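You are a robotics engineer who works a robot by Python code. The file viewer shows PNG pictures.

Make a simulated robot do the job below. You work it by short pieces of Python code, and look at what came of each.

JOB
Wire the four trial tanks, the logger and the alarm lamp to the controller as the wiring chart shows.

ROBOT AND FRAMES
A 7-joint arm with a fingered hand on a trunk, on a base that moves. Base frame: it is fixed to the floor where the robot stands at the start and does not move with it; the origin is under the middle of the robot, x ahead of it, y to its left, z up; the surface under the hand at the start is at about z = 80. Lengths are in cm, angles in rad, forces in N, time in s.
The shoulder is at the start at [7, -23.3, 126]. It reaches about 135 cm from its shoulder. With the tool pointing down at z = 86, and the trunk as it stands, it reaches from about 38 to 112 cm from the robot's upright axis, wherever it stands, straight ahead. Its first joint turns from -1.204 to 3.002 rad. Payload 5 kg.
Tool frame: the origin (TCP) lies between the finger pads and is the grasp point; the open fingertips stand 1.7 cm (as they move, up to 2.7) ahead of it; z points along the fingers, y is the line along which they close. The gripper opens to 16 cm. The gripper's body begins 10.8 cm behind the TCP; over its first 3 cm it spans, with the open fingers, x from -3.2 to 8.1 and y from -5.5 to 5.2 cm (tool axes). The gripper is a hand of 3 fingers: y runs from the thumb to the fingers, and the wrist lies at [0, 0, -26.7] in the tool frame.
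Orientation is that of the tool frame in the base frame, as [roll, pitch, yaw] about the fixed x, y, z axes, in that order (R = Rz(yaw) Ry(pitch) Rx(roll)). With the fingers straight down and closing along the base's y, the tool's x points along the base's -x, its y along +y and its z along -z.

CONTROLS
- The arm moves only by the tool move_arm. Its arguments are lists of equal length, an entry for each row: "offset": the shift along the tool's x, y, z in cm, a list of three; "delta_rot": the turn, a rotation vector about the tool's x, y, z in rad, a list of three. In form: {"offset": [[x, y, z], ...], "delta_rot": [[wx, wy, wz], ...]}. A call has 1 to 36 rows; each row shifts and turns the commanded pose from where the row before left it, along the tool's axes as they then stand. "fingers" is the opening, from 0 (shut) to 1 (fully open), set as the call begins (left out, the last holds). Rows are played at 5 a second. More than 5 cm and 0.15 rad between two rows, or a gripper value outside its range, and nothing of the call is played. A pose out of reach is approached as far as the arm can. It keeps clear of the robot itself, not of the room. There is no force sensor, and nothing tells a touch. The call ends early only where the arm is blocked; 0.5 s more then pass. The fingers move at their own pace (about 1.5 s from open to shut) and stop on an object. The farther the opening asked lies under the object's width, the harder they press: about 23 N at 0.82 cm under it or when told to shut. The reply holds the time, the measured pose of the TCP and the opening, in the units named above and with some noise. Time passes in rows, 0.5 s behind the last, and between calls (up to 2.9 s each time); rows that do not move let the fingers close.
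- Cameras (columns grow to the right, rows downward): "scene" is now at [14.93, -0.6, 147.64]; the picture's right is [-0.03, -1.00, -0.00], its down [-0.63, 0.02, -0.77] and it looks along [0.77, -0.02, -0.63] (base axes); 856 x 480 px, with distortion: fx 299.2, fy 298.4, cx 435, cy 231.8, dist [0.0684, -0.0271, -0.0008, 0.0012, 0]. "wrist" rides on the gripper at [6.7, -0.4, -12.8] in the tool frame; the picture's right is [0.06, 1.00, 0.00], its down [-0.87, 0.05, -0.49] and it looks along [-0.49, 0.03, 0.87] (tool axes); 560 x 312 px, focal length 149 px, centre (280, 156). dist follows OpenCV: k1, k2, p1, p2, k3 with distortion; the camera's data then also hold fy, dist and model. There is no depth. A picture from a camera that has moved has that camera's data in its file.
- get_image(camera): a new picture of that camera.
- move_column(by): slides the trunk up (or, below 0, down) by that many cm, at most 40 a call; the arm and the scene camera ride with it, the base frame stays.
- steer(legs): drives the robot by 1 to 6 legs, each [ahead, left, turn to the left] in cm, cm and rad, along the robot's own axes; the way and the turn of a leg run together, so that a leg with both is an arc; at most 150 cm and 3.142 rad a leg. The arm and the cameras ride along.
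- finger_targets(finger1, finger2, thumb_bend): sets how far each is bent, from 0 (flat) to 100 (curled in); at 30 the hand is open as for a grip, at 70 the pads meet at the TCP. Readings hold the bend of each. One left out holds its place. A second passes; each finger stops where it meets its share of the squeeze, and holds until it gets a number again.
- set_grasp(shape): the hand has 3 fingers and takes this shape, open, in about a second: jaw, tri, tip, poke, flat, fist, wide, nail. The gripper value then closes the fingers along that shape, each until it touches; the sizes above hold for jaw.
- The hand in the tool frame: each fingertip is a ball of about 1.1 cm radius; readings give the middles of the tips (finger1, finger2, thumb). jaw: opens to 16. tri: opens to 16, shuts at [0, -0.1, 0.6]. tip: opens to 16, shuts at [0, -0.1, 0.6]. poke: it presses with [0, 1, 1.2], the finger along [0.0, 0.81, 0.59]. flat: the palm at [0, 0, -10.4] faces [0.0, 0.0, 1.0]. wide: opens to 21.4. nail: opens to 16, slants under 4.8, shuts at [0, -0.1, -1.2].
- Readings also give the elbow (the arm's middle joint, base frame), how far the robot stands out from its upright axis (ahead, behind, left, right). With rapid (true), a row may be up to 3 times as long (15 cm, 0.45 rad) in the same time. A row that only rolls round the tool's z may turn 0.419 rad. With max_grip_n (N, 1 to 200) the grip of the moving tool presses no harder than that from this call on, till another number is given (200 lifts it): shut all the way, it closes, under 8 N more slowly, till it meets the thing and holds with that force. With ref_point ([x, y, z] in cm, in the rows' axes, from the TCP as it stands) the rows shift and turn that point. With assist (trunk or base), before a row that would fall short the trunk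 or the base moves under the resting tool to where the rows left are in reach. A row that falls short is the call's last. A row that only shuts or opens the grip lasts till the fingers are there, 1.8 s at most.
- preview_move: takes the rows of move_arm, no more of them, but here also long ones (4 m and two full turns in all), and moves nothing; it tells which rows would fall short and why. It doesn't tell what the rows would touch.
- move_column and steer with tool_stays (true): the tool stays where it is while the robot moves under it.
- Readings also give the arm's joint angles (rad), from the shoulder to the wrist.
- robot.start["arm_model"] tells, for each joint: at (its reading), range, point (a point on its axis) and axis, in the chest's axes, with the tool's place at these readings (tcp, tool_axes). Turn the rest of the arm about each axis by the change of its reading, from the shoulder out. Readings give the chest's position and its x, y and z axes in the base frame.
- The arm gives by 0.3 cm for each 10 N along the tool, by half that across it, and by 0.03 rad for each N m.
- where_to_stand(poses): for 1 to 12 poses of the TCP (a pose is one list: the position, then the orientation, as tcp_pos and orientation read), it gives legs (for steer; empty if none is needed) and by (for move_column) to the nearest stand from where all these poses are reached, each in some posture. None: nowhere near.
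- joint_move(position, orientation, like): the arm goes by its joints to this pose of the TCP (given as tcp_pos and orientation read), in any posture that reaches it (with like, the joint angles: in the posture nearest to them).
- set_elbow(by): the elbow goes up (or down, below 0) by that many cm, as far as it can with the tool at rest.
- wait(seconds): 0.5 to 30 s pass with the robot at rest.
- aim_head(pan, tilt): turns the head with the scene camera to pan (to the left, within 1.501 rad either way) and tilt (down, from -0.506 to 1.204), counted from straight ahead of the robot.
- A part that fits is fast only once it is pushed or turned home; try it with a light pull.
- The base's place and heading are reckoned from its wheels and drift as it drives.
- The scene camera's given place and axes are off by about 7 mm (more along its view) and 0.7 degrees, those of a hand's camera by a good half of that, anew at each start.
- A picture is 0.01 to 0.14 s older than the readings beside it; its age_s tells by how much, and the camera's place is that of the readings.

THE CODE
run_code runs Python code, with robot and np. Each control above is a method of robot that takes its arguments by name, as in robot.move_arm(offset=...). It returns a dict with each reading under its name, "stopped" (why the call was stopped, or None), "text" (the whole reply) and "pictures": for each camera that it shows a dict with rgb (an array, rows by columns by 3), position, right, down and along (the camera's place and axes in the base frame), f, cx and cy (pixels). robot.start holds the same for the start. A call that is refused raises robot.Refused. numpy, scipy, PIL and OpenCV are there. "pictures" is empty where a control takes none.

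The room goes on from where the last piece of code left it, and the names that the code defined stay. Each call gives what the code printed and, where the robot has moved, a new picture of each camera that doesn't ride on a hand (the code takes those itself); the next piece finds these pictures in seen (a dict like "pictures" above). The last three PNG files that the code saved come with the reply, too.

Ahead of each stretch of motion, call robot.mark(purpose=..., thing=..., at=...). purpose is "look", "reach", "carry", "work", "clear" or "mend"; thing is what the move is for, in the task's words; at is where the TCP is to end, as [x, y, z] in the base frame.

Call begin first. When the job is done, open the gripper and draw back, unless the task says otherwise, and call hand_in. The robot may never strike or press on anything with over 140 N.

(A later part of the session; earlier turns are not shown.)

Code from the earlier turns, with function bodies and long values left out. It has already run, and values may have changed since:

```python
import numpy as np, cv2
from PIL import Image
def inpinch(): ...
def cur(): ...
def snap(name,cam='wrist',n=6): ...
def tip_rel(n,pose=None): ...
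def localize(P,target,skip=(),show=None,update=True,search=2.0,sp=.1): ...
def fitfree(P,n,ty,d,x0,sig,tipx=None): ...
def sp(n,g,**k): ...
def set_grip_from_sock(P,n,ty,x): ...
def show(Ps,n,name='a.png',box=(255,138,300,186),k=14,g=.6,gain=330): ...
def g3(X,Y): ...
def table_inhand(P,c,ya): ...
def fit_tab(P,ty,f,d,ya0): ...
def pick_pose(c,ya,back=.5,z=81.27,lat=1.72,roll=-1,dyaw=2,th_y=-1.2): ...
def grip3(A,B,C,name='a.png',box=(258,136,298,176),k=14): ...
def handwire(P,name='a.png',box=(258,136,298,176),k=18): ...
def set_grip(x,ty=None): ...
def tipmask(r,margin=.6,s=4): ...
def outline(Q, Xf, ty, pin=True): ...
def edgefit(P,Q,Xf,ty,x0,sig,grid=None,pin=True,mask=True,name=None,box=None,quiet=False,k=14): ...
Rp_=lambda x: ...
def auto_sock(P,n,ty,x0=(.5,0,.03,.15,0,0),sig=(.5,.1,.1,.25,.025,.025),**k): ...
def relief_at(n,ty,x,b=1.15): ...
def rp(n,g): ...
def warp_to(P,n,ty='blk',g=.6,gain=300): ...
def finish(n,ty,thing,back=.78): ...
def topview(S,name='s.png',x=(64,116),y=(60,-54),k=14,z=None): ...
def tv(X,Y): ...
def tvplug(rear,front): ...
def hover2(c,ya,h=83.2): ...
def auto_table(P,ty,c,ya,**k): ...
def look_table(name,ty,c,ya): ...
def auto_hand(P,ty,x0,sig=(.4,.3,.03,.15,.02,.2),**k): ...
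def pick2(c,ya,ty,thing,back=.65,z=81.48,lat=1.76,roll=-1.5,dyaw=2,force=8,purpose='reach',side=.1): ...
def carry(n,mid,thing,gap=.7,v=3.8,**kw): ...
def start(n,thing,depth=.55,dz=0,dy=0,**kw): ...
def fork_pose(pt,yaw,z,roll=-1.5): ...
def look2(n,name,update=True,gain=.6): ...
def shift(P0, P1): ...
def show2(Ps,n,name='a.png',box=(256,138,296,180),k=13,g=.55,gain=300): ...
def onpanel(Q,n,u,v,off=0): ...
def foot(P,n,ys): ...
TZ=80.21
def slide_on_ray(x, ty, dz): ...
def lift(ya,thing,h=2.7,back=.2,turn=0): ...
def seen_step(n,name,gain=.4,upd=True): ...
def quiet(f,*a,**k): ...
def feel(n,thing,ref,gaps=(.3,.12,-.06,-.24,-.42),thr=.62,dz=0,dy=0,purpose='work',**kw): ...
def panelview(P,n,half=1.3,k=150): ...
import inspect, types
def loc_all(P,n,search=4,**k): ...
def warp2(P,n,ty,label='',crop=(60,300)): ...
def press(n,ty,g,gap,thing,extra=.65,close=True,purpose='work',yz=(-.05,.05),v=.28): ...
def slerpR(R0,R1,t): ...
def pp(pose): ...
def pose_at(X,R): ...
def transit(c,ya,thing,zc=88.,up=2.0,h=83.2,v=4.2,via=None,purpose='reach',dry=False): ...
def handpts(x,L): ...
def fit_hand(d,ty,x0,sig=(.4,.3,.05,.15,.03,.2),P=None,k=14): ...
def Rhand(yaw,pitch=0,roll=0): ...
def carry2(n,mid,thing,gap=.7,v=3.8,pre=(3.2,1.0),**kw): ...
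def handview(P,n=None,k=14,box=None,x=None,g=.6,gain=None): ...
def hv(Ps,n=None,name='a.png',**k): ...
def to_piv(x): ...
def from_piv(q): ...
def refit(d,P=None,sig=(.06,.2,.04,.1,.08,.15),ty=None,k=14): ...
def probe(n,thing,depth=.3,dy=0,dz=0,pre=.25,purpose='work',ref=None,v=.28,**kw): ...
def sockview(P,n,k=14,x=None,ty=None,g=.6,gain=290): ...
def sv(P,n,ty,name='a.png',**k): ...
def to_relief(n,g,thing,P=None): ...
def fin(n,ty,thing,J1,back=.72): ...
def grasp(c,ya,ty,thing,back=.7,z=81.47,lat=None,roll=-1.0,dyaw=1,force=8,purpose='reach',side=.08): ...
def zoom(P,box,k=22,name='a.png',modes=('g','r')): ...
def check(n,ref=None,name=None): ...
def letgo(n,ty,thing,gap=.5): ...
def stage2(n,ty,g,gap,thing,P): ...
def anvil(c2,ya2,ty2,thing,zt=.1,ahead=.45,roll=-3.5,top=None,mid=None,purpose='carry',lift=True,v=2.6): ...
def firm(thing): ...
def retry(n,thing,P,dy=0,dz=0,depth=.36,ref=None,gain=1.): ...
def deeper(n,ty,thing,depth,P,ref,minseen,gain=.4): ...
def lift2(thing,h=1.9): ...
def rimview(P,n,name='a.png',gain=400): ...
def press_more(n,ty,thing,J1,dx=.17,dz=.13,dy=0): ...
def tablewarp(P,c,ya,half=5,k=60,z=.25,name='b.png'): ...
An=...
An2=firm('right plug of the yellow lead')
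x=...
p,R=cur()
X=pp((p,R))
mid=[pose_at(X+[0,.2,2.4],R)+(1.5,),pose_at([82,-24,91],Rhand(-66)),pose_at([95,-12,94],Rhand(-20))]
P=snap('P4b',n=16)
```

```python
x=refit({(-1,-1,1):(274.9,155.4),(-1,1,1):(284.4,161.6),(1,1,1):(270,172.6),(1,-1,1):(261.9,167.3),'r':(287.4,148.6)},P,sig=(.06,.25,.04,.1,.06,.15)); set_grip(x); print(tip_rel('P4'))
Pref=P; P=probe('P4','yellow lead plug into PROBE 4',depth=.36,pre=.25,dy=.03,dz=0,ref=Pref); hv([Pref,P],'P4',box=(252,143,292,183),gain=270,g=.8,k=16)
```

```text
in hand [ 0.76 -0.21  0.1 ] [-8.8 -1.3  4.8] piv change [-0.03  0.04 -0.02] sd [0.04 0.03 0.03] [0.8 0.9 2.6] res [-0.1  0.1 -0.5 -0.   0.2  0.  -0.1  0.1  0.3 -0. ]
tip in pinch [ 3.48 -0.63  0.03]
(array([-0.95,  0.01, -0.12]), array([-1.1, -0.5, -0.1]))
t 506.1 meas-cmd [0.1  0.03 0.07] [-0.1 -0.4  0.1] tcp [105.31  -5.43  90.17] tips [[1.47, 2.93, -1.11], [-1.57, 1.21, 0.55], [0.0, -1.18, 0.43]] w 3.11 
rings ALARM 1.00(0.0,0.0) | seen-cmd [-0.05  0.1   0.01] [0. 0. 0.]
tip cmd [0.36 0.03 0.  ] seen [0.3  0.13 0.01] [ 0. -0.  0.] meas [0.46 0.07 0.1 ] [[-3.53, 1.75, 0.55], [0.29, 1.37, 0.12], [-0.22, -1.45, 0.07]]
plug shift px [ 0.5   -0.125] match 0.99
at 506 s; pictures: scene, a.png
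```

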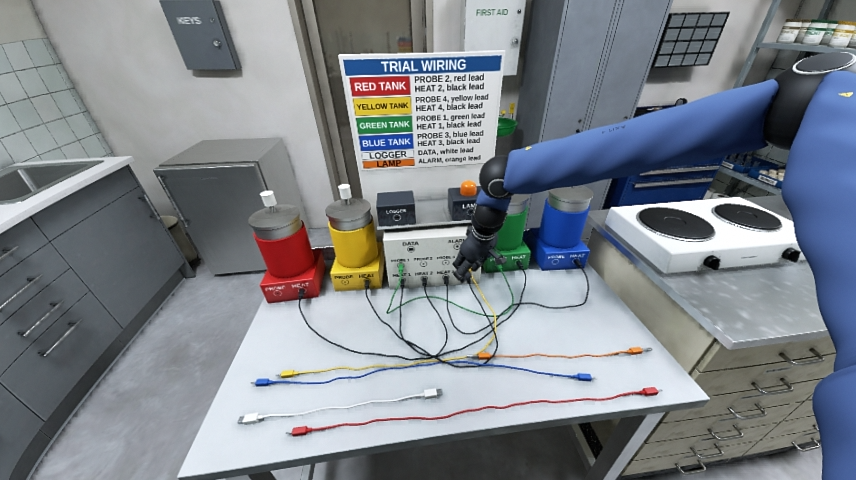

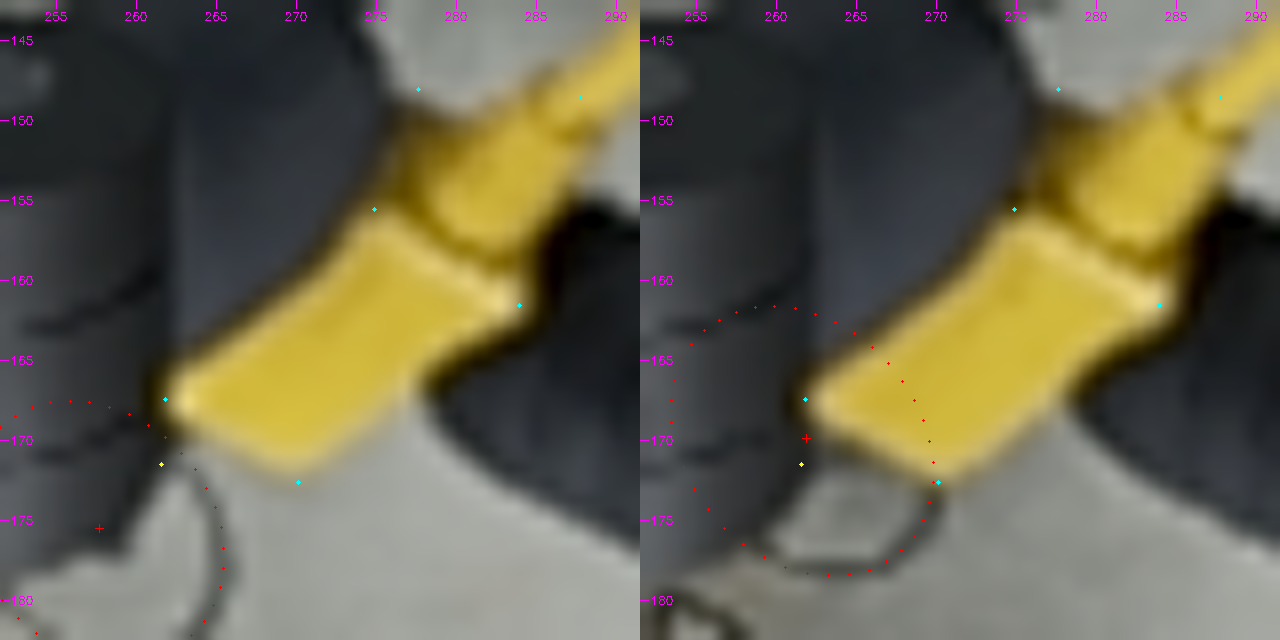

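```python
P=deeper('P4','col','the yellow lead plug in PROBE 4',1.08,P,Pref,.7,gain=.3)
```

```text
t 507.2 meas-cmd [-0.1  -0.17  0.11] [ 0.1 -0.2  0.2] tcp [106.03  -5.49  90.17] tips [[1.47, 2.93, -1.11], [-1.52, 1.29, 0.57], [0.03, -1.13, 0.52]] w 3.0 
rings ALARM 0.99(0.1,-0.0) P4 0.28(-0.5,0.0) | seen-cmd [-0.08 -0.    0.04] [-0.1 -0.   0. ]
tip cmd [ 1.08 -0.    0.  ] seen [ 1.   -0.    0.04] [ 0.   0.  -0.1] meas [ 0.98 -0.16  0.13] [[-3.53, 1.75, 0.55], [0.22, 1.42, 0.08], [-0.24, -1.41, -0.03]]
plug shift px [ 1.875 -0.25 ] match 0.97
t 508.1 bend [66.0, 65.0, 67.0] tips [[1.47, 2.93, -1.11], [-1.55, 2.12, 0.55], [0.02, -1.69, 0.4]] d 4.12 
rings ALARM 1.00(0.0,-0.0) P4 0.40(-0.3,0.0) | seen-cmd [ 0.05 -0.08  0.07] [-0.1 -0.1 -0. ]
[-2.45  0.09 -0.11] [-2.4   0.01 -0.05] [[-3.53, 1.75, 0.55], [-0.07, 2.2, 0.0], [-0.06, -1.92, 0.16]]
at 508 s; pictures: scene, a.png
```

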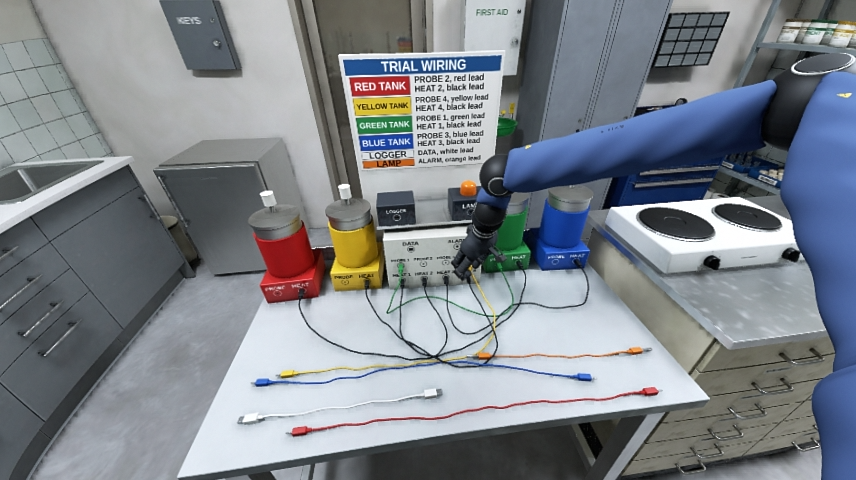

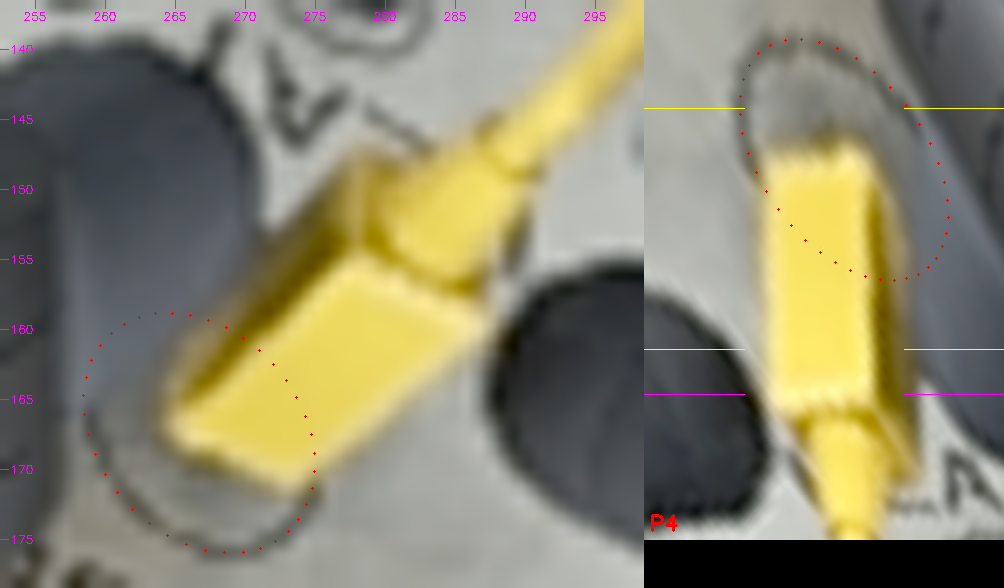

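```python
J1=stage2('P4','col',[-4.36,-.08,0],.53,'the yellow lead plug in PROBE 4',P)
```

```text
t 509.5 meas-cmd [ 0.06 -0.17  0.01] [-0.  -0.3  0.1] tcp [104.14  -5.42  90.13] tips [[1.47, 2.93, -1.11], [-1.48, 2.13, 0.55], [-0.07, -1.49, 0.37]] w 3.46 
rings ALARM 1.00(0.0,0.0) P3 1.00(-0.0,-0.1) P4 0.38(-0.1,0.1) GP 0.68(-0.1,0.1) GH 0.72(-0.0,-0.2) | seen-cmd [-0.02 -0.05 -0.02] [-0.2 -0.   0. ]
[-4.37  0.03 -0.21] [[-3.53, 1.75, 0.55], [-0.13, 2.18, -0.02], [-0.06, -1.7, 0.19]]
t 510.7 bend [66.0, 71.0, 70.0] tips [[1.47, 2.93, -1.11], [-1.48, 0.81, 0.49], [0.0, -1.07, 0.38]] d 2.40 
rings ALARM 1.00(0.0,0.0) P3 0.98(0.0,-0.1) P4 0.32(-0.2,0.2) GP 0.69(-0.2,0.1) GH 0.72(-0.1,-0.2) | seen-cmd [-0.07  0.03 -0.02] [-0.2 -0.   0.1]
t 512.1 meas-cmd [-0.28  0.09 -0.09] [0.  0.  0.4] tcp [105.37  -5.45  90.18] tips [[1.47, 2.93, -1.11], [-1.5, 0.99, 0.4], [-0.04, -0.97, 0.31]] w 2.91 
rings ALARM 1.00(0.0,-0.0) GP 0.64(-0.4,0.2) GH 0.72(-0.5,0.1) | seen-cmd [-0.36  0.13 -0.07] [-0.1 -0.   0. ]
[[-3.53, 1.75, 0.55], [0.26, 1.14, 0.27], [-0.3, -1.24, 0.17]] [-3.13  0.09 -0.15] [-3.5   0.21 -0.22]
at 512 s; pictures: scene, b.png
```

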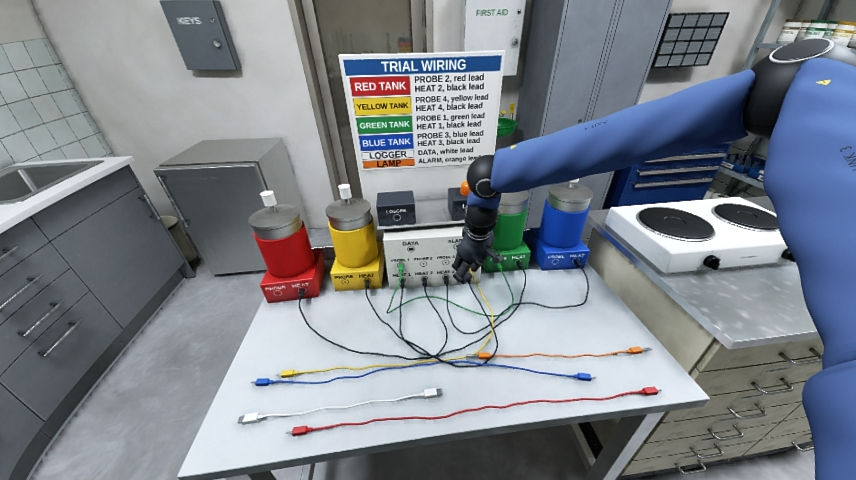

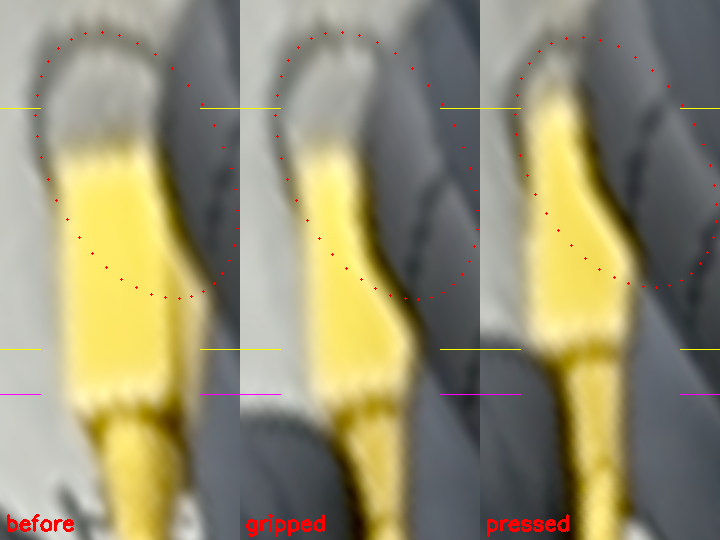

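```python
J3=fin('P4','col','yellow lead plug in PROBE 4',J1,back=.7)
```

```text
t 513.2 meas-cmd [ 0.06 -0.   -0.11] [-0.  -0.1  0.3] tcp [104.67  -5.42  90.18] tips [[1.47, 2.93, -1.11], [-1.55, 0.7, 0.39], [0.04, -1.19, 0.43]] w 3.15 
rings ALARM 1.00(0.1,-0.0) P3 0.69(-0.2,0.1) P4 0.28(-0.2,0.0) | seen-cmd [ 0.03  0.09 -0.04] [-0.1 -0.1  0. ]
t 514.1 bend [66.0, 65.0, 68.0] tips [[1.47, 2.93, -1.11], [-1.46, 2.07, 0.6], [0.07, -1.55, 0.55]] d 3.93 
rings ALARM 1.00(0.1,0.0) P3 0.99(-0.0,-0.1) P4 0.31(-0.3,0.1) | seen-cmd [ 0.02 -0.02  0.06] [-0.2 -0.1  0.1]
at 514 s; pictures: scene, b.png, s.png
```

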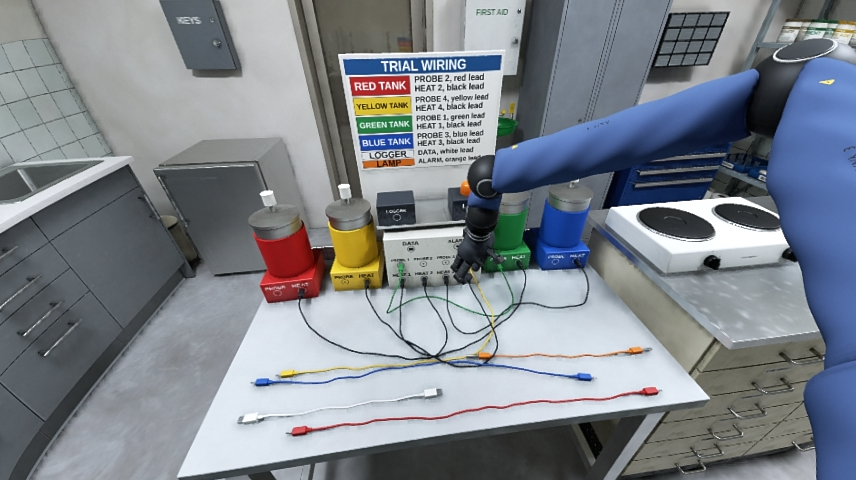

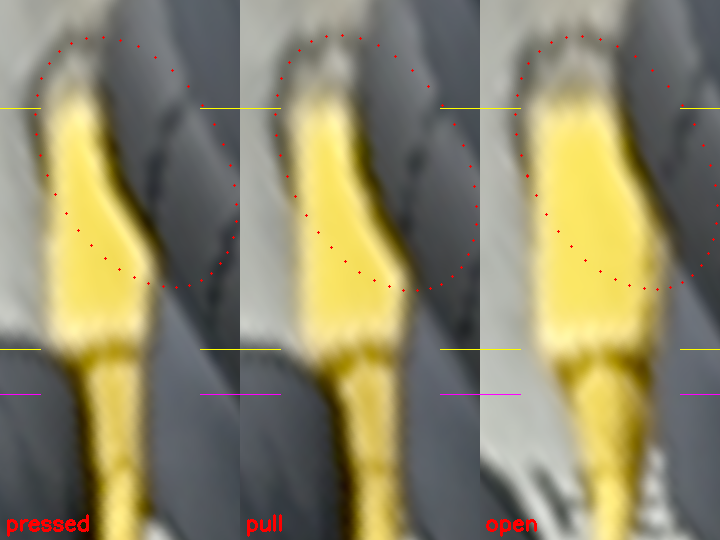

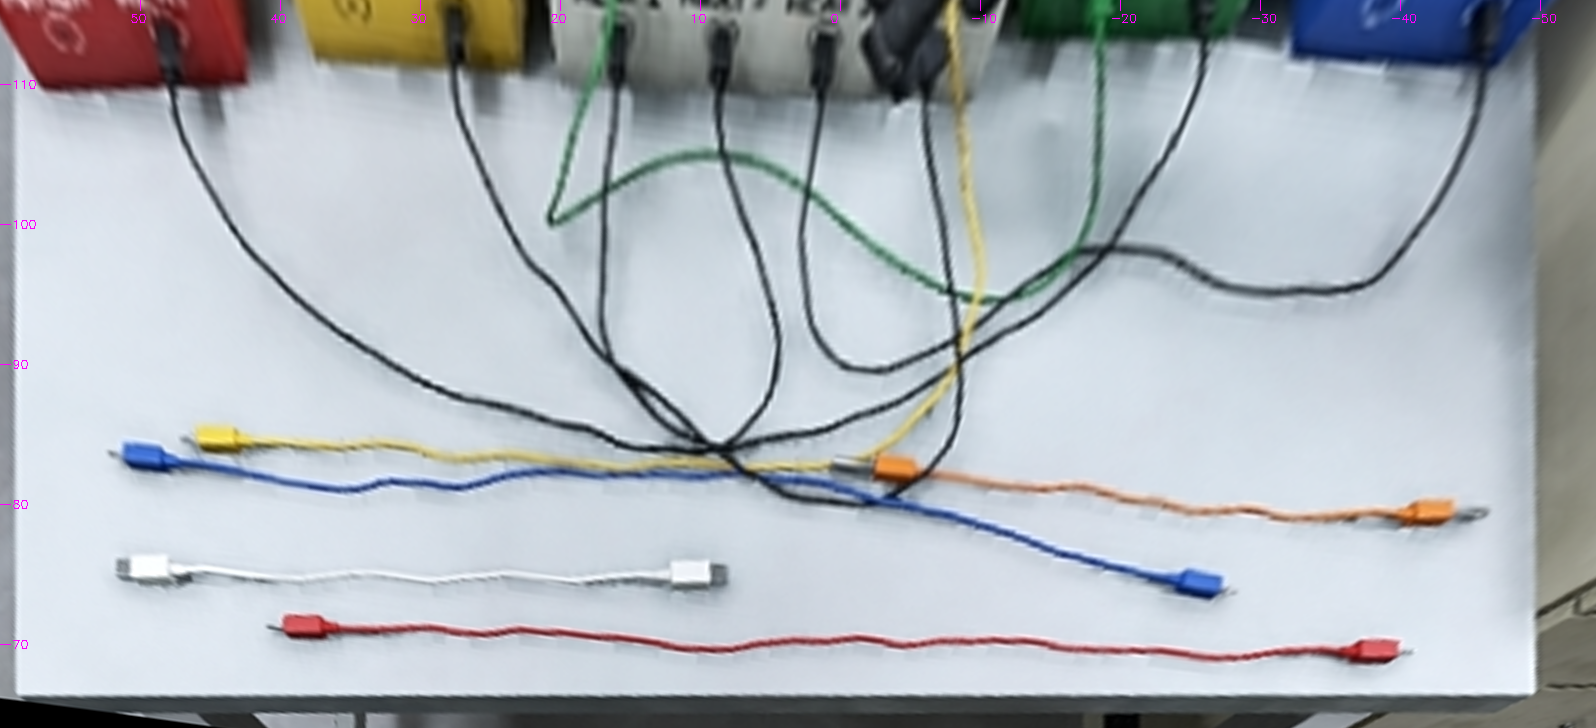

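```python
c=np.array([83.3,49.6,TZ+.56]); ya=82
if transit(c,ya,'left plug of the blue lead',via=[([98,-2,94.5],.08),([89,20,94],.45),([84,42,88],.88)],v=4.7):
    P,c,ya=look_table('Bh','col',c,ya); print(inpinch().tolist())
    c2,ya2=auto_table(P,'col',[84.55,44.3],88); Image.fromarray(P['fitim']).save('c.png')
```

```text
19 rows
t 519.0 meas-cmd [ 0.07 -0.06  0.12] [ 0.5  0.2 -0.1] tcp [84.06 48.13 83.55] tips [[1.47, 2.93, -1.11], [-1.46, 2.07, 0.6], [0.07, -1.55, 0.55]] w 3.37 
edges 78/78 rms 0.23 plug [83.3 49.6] yaw 83.0 sd [0.01  0.032 0.008]
[[-3.53, 1.75, 0.55], [-0.11, 2.12, -0.07], [-0.1, -1.81, -0.02]]
edges 84/87 rms 0.24 plug [84.56 44.46] yaw 88.4 sd [0.009 0.025 0.007]
at 519 s; pictures: scene, a.png, c.png
```

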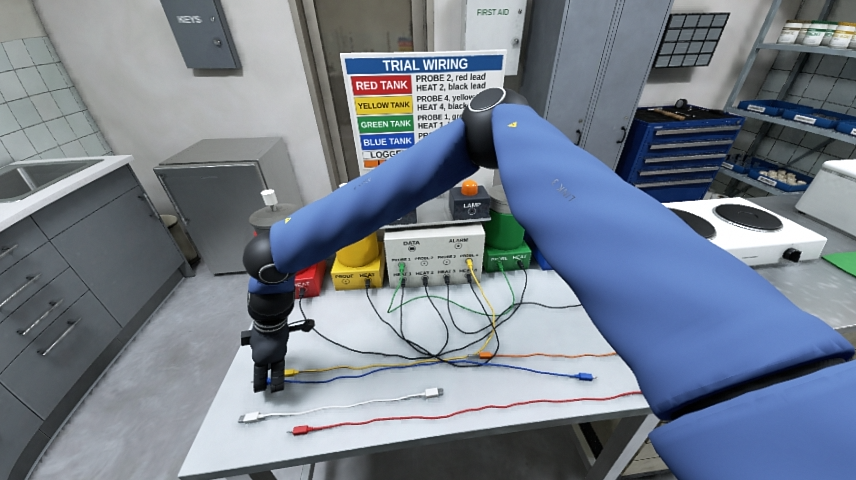

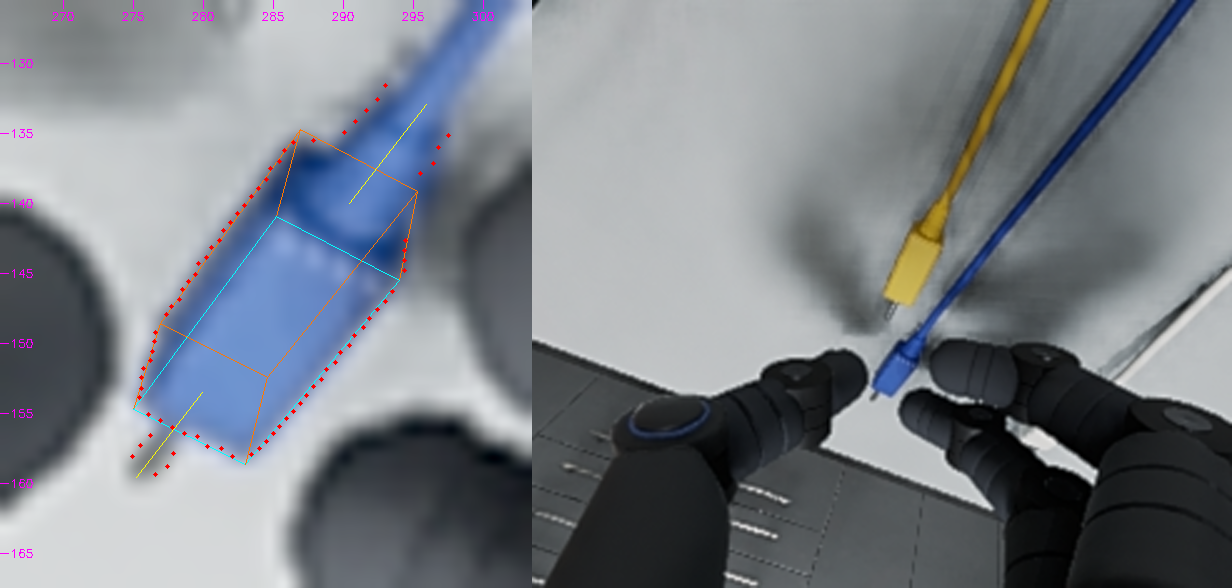

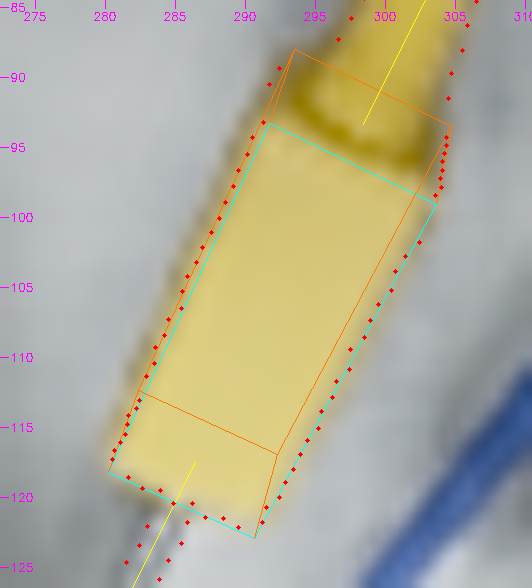

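```python
A,B,x=grasp(c,ya,'col','left plug of the blue lead',back=.66,z=81.5,roll=-1,lat=1.68)
```

```text
t 520.2 meas-cmd [ 0.04 -0.01 -0.01] [-0.3 -0.4 -0.1] tcp [83.54 48.22 81.78] tips [[1.47, 2.93, -1.11], [-1.46, 2.07, 0.6], [0.07, -1.55, 0.55]] w 3.37 
tips z [81.957 81.313 81.46 ]
t 521.5 bend [66.0, 70.0, 70.0] tips [[1.47, 2.93, -1.11], [-1.47, 1.29, 0.18], [0.02, -1.43, 0.56]] d 3.12 
hand z [81.78 81.78 81.78] plug z in pinch -0.68 [[-3.53, 1.75, 0.55], [0.05, 1.4, 0.43], [-0.1, -1.68, -0.03]]
edges 44/80 rms 0.23 in hand [ 0.69 -0.08 -0.67] [-2.7  0.2 11.4] sd [0.05 0.02 0.03] [0.7 1.1 2.7]
tip in pinch [ 3.44 -0.2  -0.66]
at 521 s; pictures: scene, a.png
```

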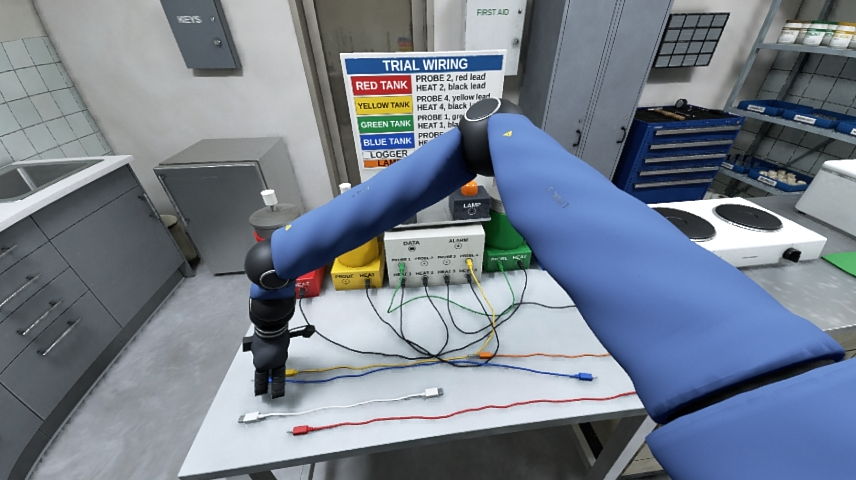

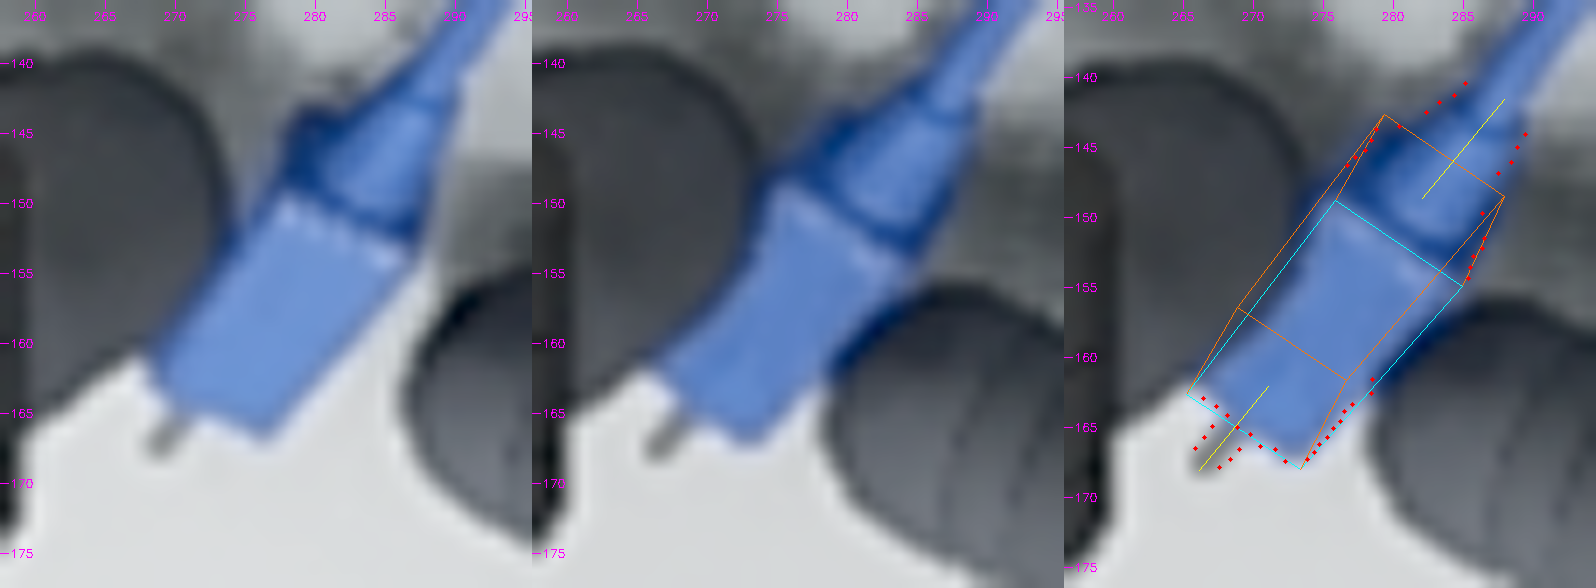

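```python
An=anvil([84.56,44.46],88.4,'col','left plug of the blue lead',zt=.1,ahead=.45); hv([An],box=(254,138,300,184),gain=280)
```

```text
t 523.9 meas-cmd [-0.13  0.05  0.01] [-0.1 -0.3  0.1] tcp [84.82 43.42 82.09] tips [[1.47, 2.93, -1.11], [-1.45, 1.0, 0.07], [0.03, -1.5, 0.46]] w 3.39 
plug z in pinch 0.19 [[-3.53, 1.75, 0.55], [0.11, 1.13, 0.57], [-0.12, -1.75, 0.07]] lag -0.05
tip in pinch [ 3.44 -0.2   0.19]
at 524 s; pictures: scene, a.png
```

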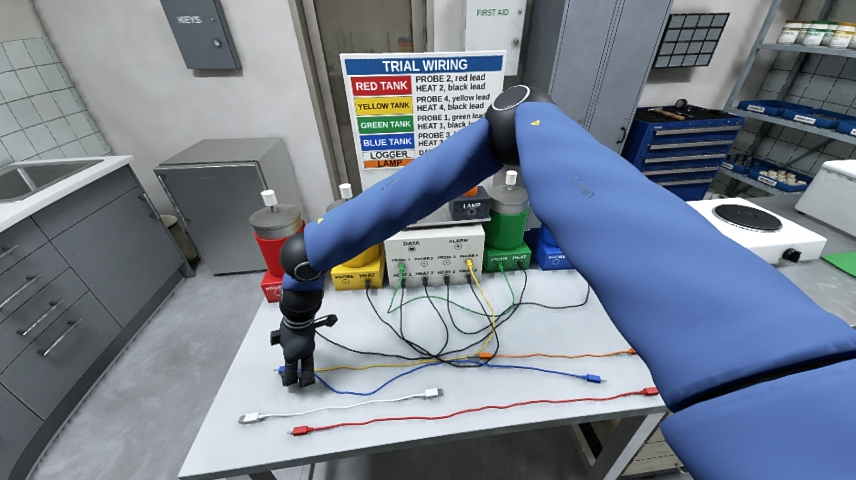

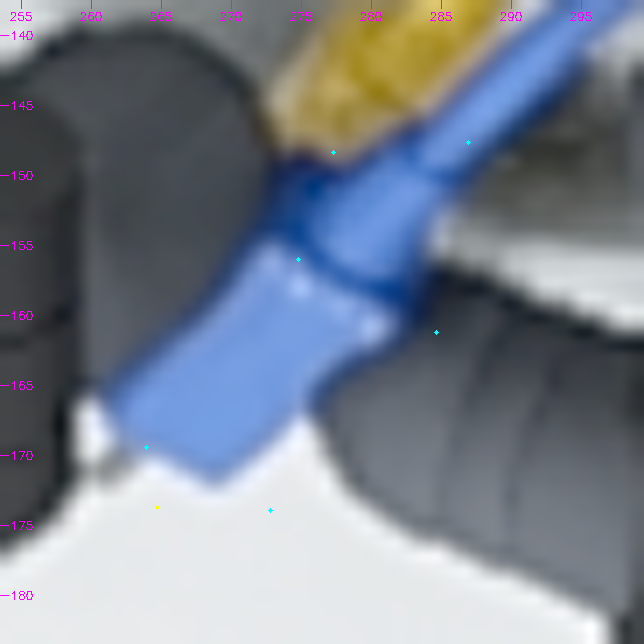

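```python
An2=firm('left plug of the blue lead'); hv([An,An2],box=(254,142,296,182),gain=280,g=.7,k=16)
S=snap('S',cam='scene',n=6); topview(S)
```

```text
t 525.7 bend [66.0, 70.0, 70.0] tips [[1.47, 2.93, -1.11], [-1.48, 1.12, 0.67], [-0.01, -1.36, 0.58]] d 2.88 
[[-3.53, 1.75, 0.55], [0.29, 1.25, -0.0], [-0.09, -1.61, -0.05]]
at 526 s; pictures: scene, a.png, s.png
```

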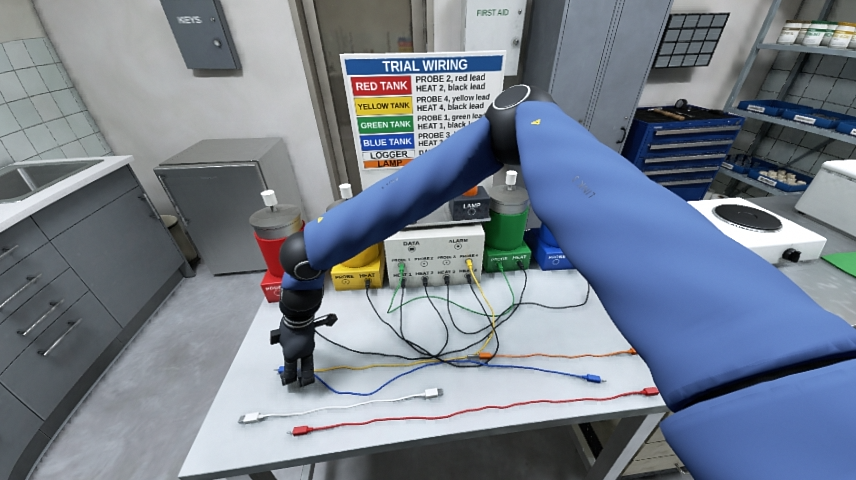

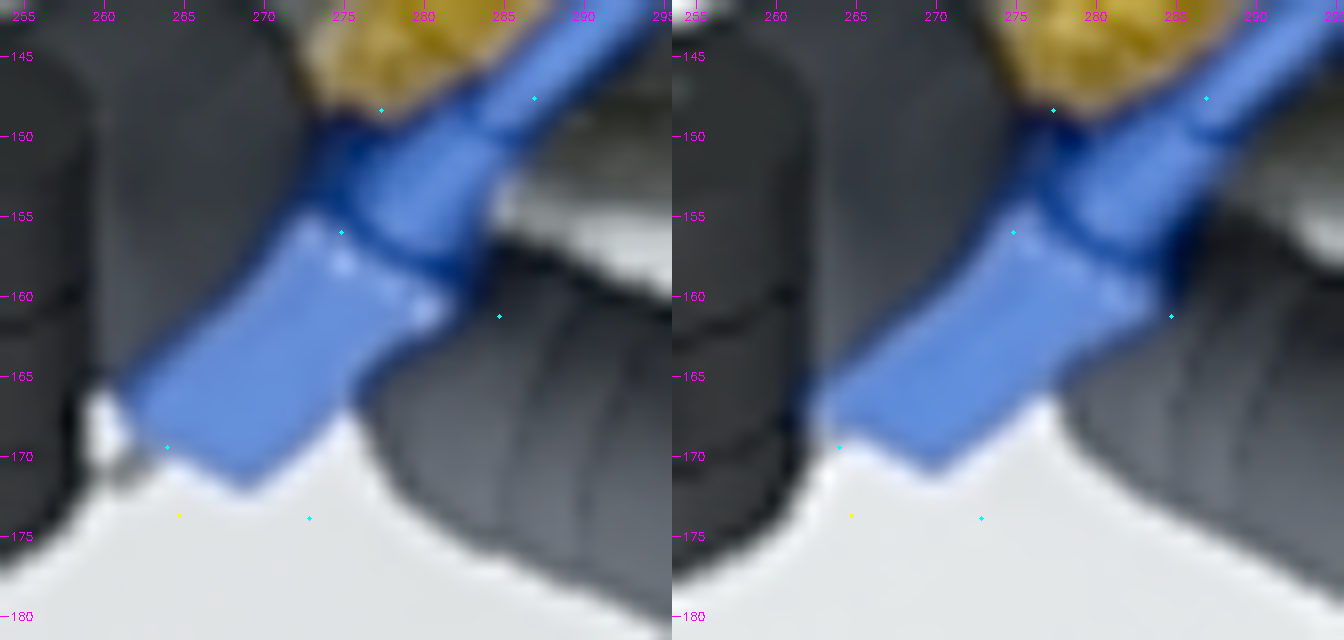

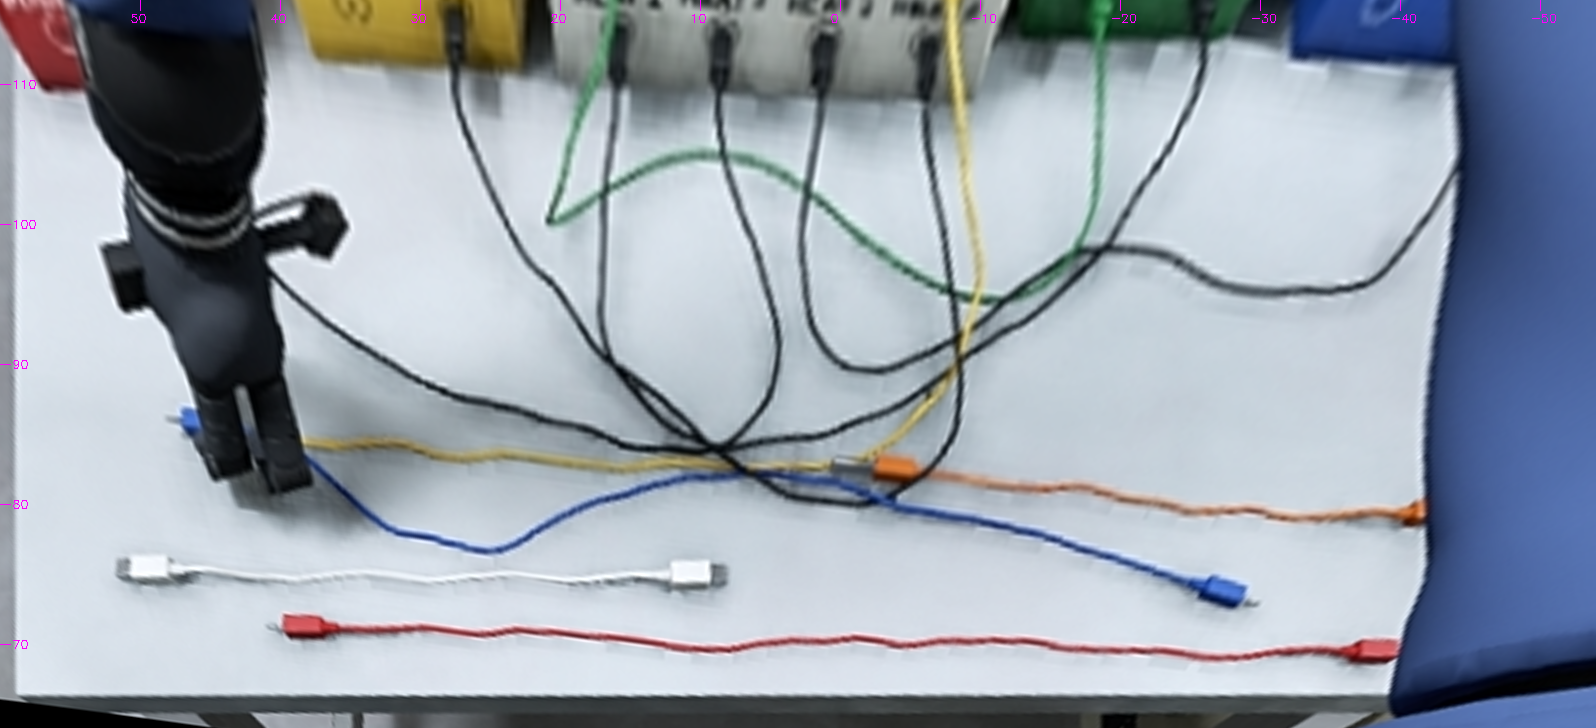

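```python
x=fit_hand({(-1,-1,1):(275.2,154.5),(-1,1,1):(284.2,160.7),(1,1,1):(269.8,171.5),(1,-1,1):(261.8,166.4),'r':(287.8,148)},'col',[.7,-.2,.11,-.15,0,.1],sig=(.3,.3,.04,.2,.015,.2),P=An2); set_grip(x)
p,R=cur(); X=pp((p,R))
mid=[pose_at(X+[0,-.2,2.4],R)+(1.5,),pose_at([87.5,39,91],Rhand(80)),pose_at([92.5,23,98],Rhand(48)),pose_at([96,7,96.5],Rhand(17))]
P=carry2('P3',mid,'blue lead plug to PROBE 3',pre=(3.0,.8),v=4.4); P=snap('P3b',n=16); localize(P,'P3',update=False); hv([An2,P],'P3',box=(252,143,294,179),gain=280,g=.7,k=20); print(inpinch().tolist())
```

```text
in hand [ 0.64 -0.28  0.09] [-9.9 -0.8  4.5] sd [0.05 0.03 0.04] [0.8 0.7 2.7] res [-0.1  0.1 -0.1  0.   0.   0.3 -0.3  0.2  0.4 -0.4]
tip in pinch [ 3.35 -0.75  0.05]
18 rows
t 530.5 meas-cmd [-0.02  0.06  0.02] [ 0.2 -0.1  0.2] tcp [104.7    1.7   90.21] tips [[1.47, 2.93, -1.11], [-1.54, 1.09, 0.36], [0.06, -1.29, 0.48]] w 3.11 
rings P2 0.73(0.0,-0.0) P3 0.33(0.0,0.1) | seen-cmd [-0.01  0.08  0.04] [ 0. -0.  0.]
tip [-0.73  0.15  0.07] [0.2 0.1 0.1]
rings DATA 0.62(0.0,-0.0) P2 0.74(0.0,-0.0) P3 0.33(-0.0,0.1) | seen-cmd [ 0.01  0.   -0.  ] [-0. -0.  0.]
[[-3.53, 1.75, 0.55], [0.25, 1.25, 0.31], [-0.21, -1.57, 0.02]]
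at 535 s; pictures: scene, a.png
```

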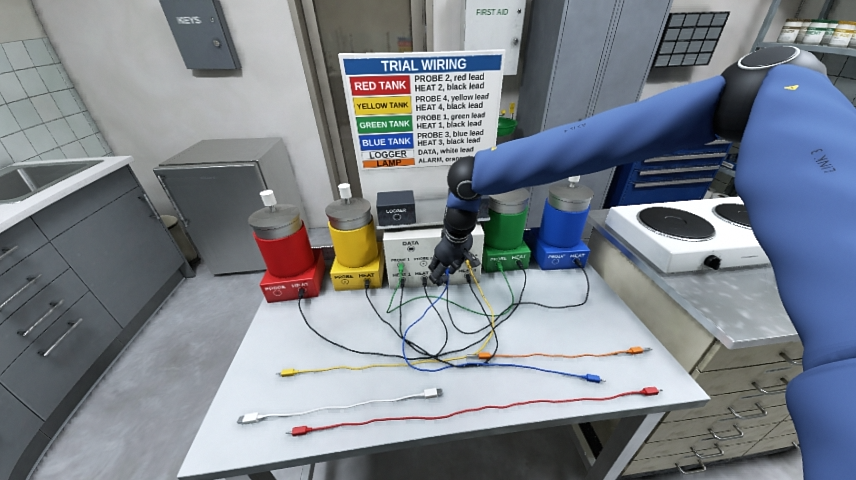

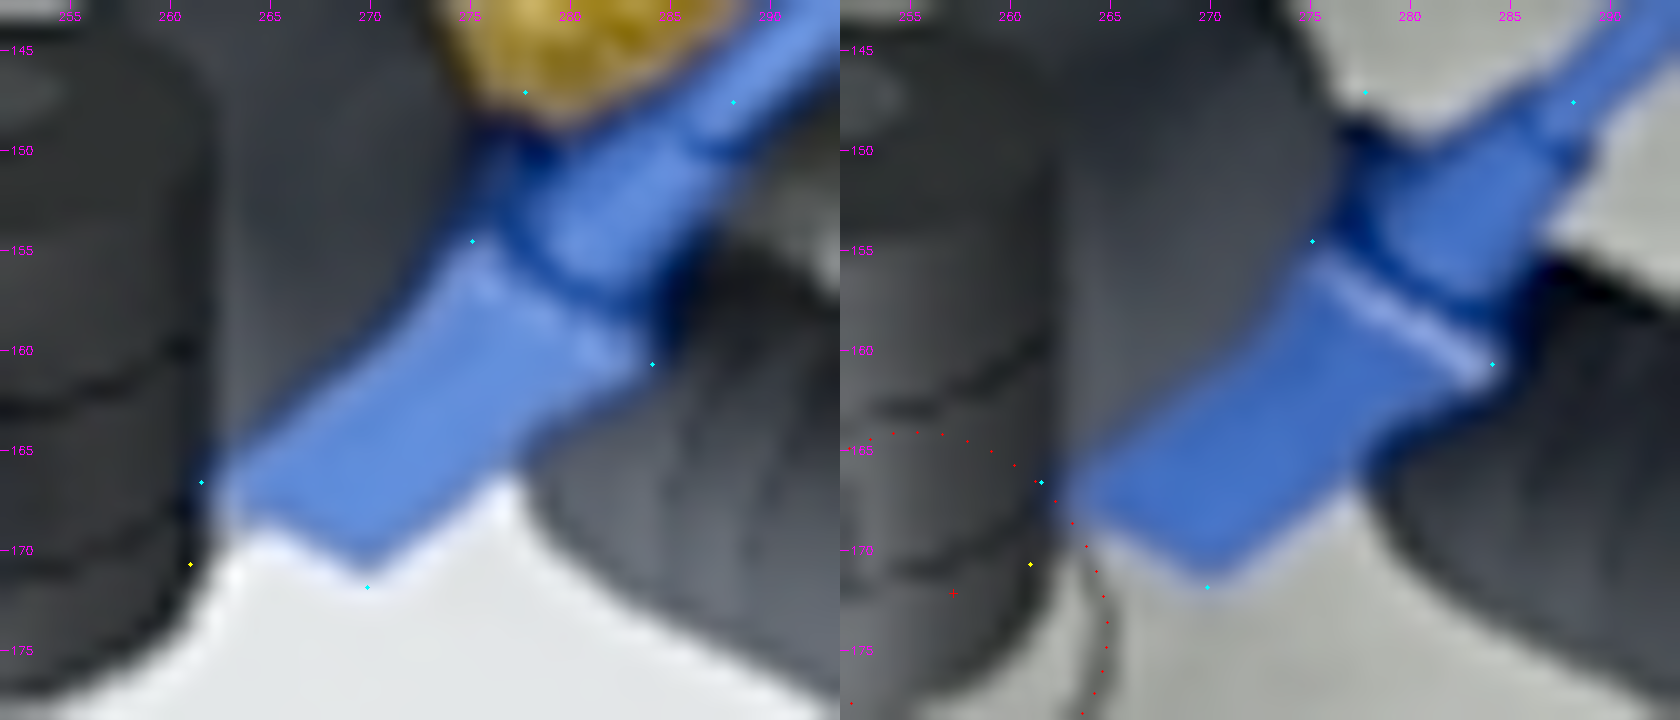

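```python
x=refit({(-1,-1,1):(275.4,154.8),(-1,1,1):(284.7,161),(1,1,1):(270,172),(1,-1,1):(261.9,166.8),'r':(288,147.9)},P,sig=(.06,.25,.04,.1,.06,.15)); set_grip(x); print(tip_rel('P3'))
Pref=P; P=probe('P3','blue lead plug into PROBE 3',depth=.36,pre=.25,dy=.02,dz=0,ref=Pref); hv([Pref,P],'P3',box=(252,143,292,183),gain=290,g=.7,k=16)
```

```text
in hand [ 0.65 -0.24  0.09] [-9.7 -1.   3.7] piv change [0.01 0.03 0.  ] sd [0.04 0.03 0.03] [0.8 0.9 2.6] res [-0.1  0.1 -0.3 -0.1  0.2 -0.  -0.1  0.   0.3 -0.1]
tip in pinch [ 3.36 -0.71  0.05]
(array([-0.72,  0.2 ,  0.06]), array([ 0.4, -0.1,  0.1]))
t 536.4 meas-cmd [ 0.05 -0.01  0.24] [-0.3  0.2 -0. ] tcp [105.76   1.58  90.18] tips [[1.47, 2.93, -1.11], [-1.54, 1.09, 0.36], [-0.02, -1.09, 0.51]] w 3.07 
no rings
tip cmd [0.36 0.02 0.  ] seen [0.36 0.02 0.  ] [ 0. -0.  0.] meas [0.41 0.01 0.22] [[-3.53, 1.75, 0.55], [0.25, 1.25, 0.31], [-0.21, -1.35, -0.01]]
plug shift px [0.5   0.125] match 0.99
at 537 s; pictures: scene, a.png
```

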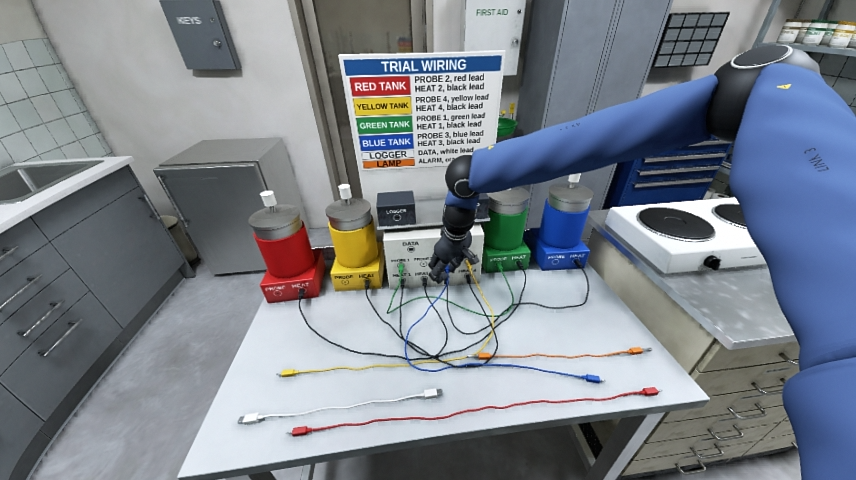

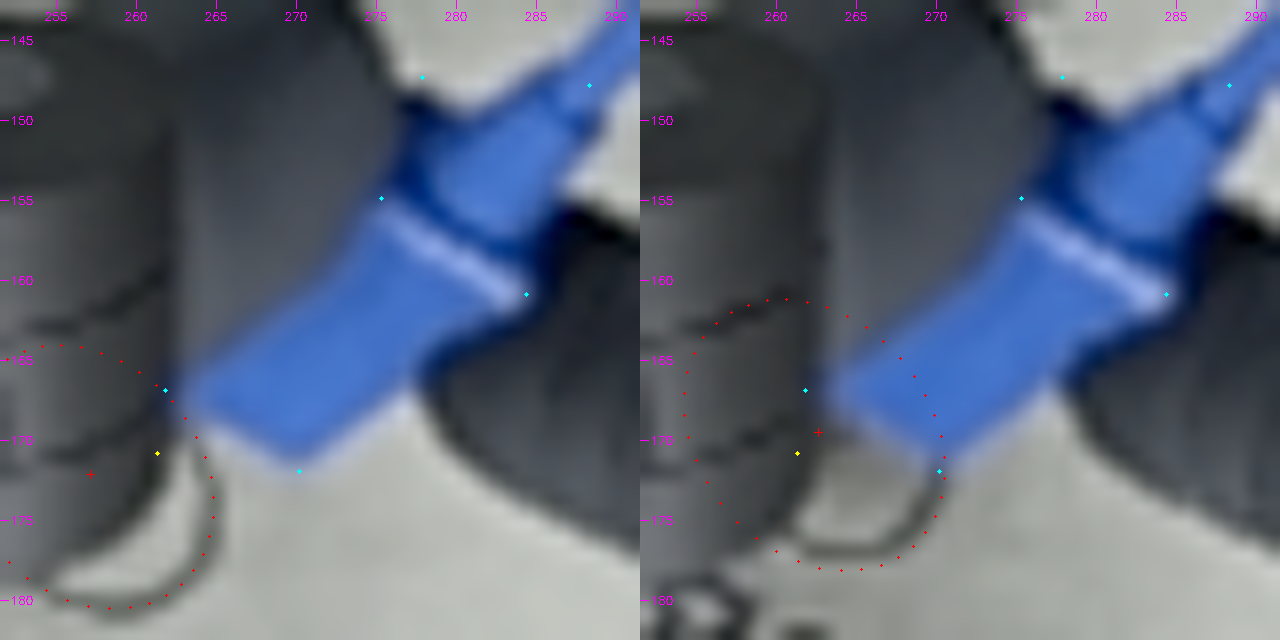

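```python
src=inspect.getsource(localize).replace('.28 if n==target','.17 if n==target'); exec(src)
P=check('P3',Pref); s=tip_rel('P3',P['true'])[0]
if s[0]>.25: P=deeper('P3','col','the blue lead plug in PROBE 3',1.05,P,Pref,.7,gain=.6)
```

```text
rings P3 0.27(0.0,0.0) | seen-cmd [0.03 0.08 0.08] [ 0. -0.  0.]
tip cmd [0.36 0.02 0.  ] seen [0.39 0.1  0.08] [0. 0. 0.] meas [0.41 0.01 0.22] [[-3.53, 1.75, 0.55], [0.25, 1.25, 0.31], [-0.21, -1.35, -0.01]]
plug shift px [0.5   0.125] match 0.99
t 537.4 meas-cmd [-0.22 -0.01  0.13] [-0.4  0.3  0. ] tcp [106.45   1.53  90.18] tips [[1.47, 2.93, -1.11], [-1.53, 1.2, 0.4], [-0.01, -1.17, 0.39]] w 3.0 
rings P3 0.26(0.0,-0.0) | seen-cmd [-0.04  0.05 -0.02] [0. 0. 0.]
tip cmd [ 1.05 -0.    0.  ] seen [ 1.01  0.05 -0.02] [ 0. -0.  0.] meas [ 0.83 -0.02  0.1 ] [[-3.53, 1.75, 0.55], [0.21, 1.35, 0.26], [-0.23, -1.43, 0.11]]
plug shift px [1.5 0. ] match 0.97
t 538.3 bend [66.0, 65.0, 67.0] tips [[1.47, 2.93, -1.11], [-1.48, 2.19, 0.52], [-0.03, -1.64, 0.5]] d 4.10 
rings P3 0.39(-0.0,0.0) | seen-cmd [0.05 0.02 0.07] [ 0. -0. -0.]
[-2.38  0.13 -0.1 ] [-2.33  0.15 -0.03] [[-3.53, 1.75, 0.55], [-0.16, 2.24, -0.0], [0.0, -1.86, 0.07]]
at 538 s; pictures: scene, a.png
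```

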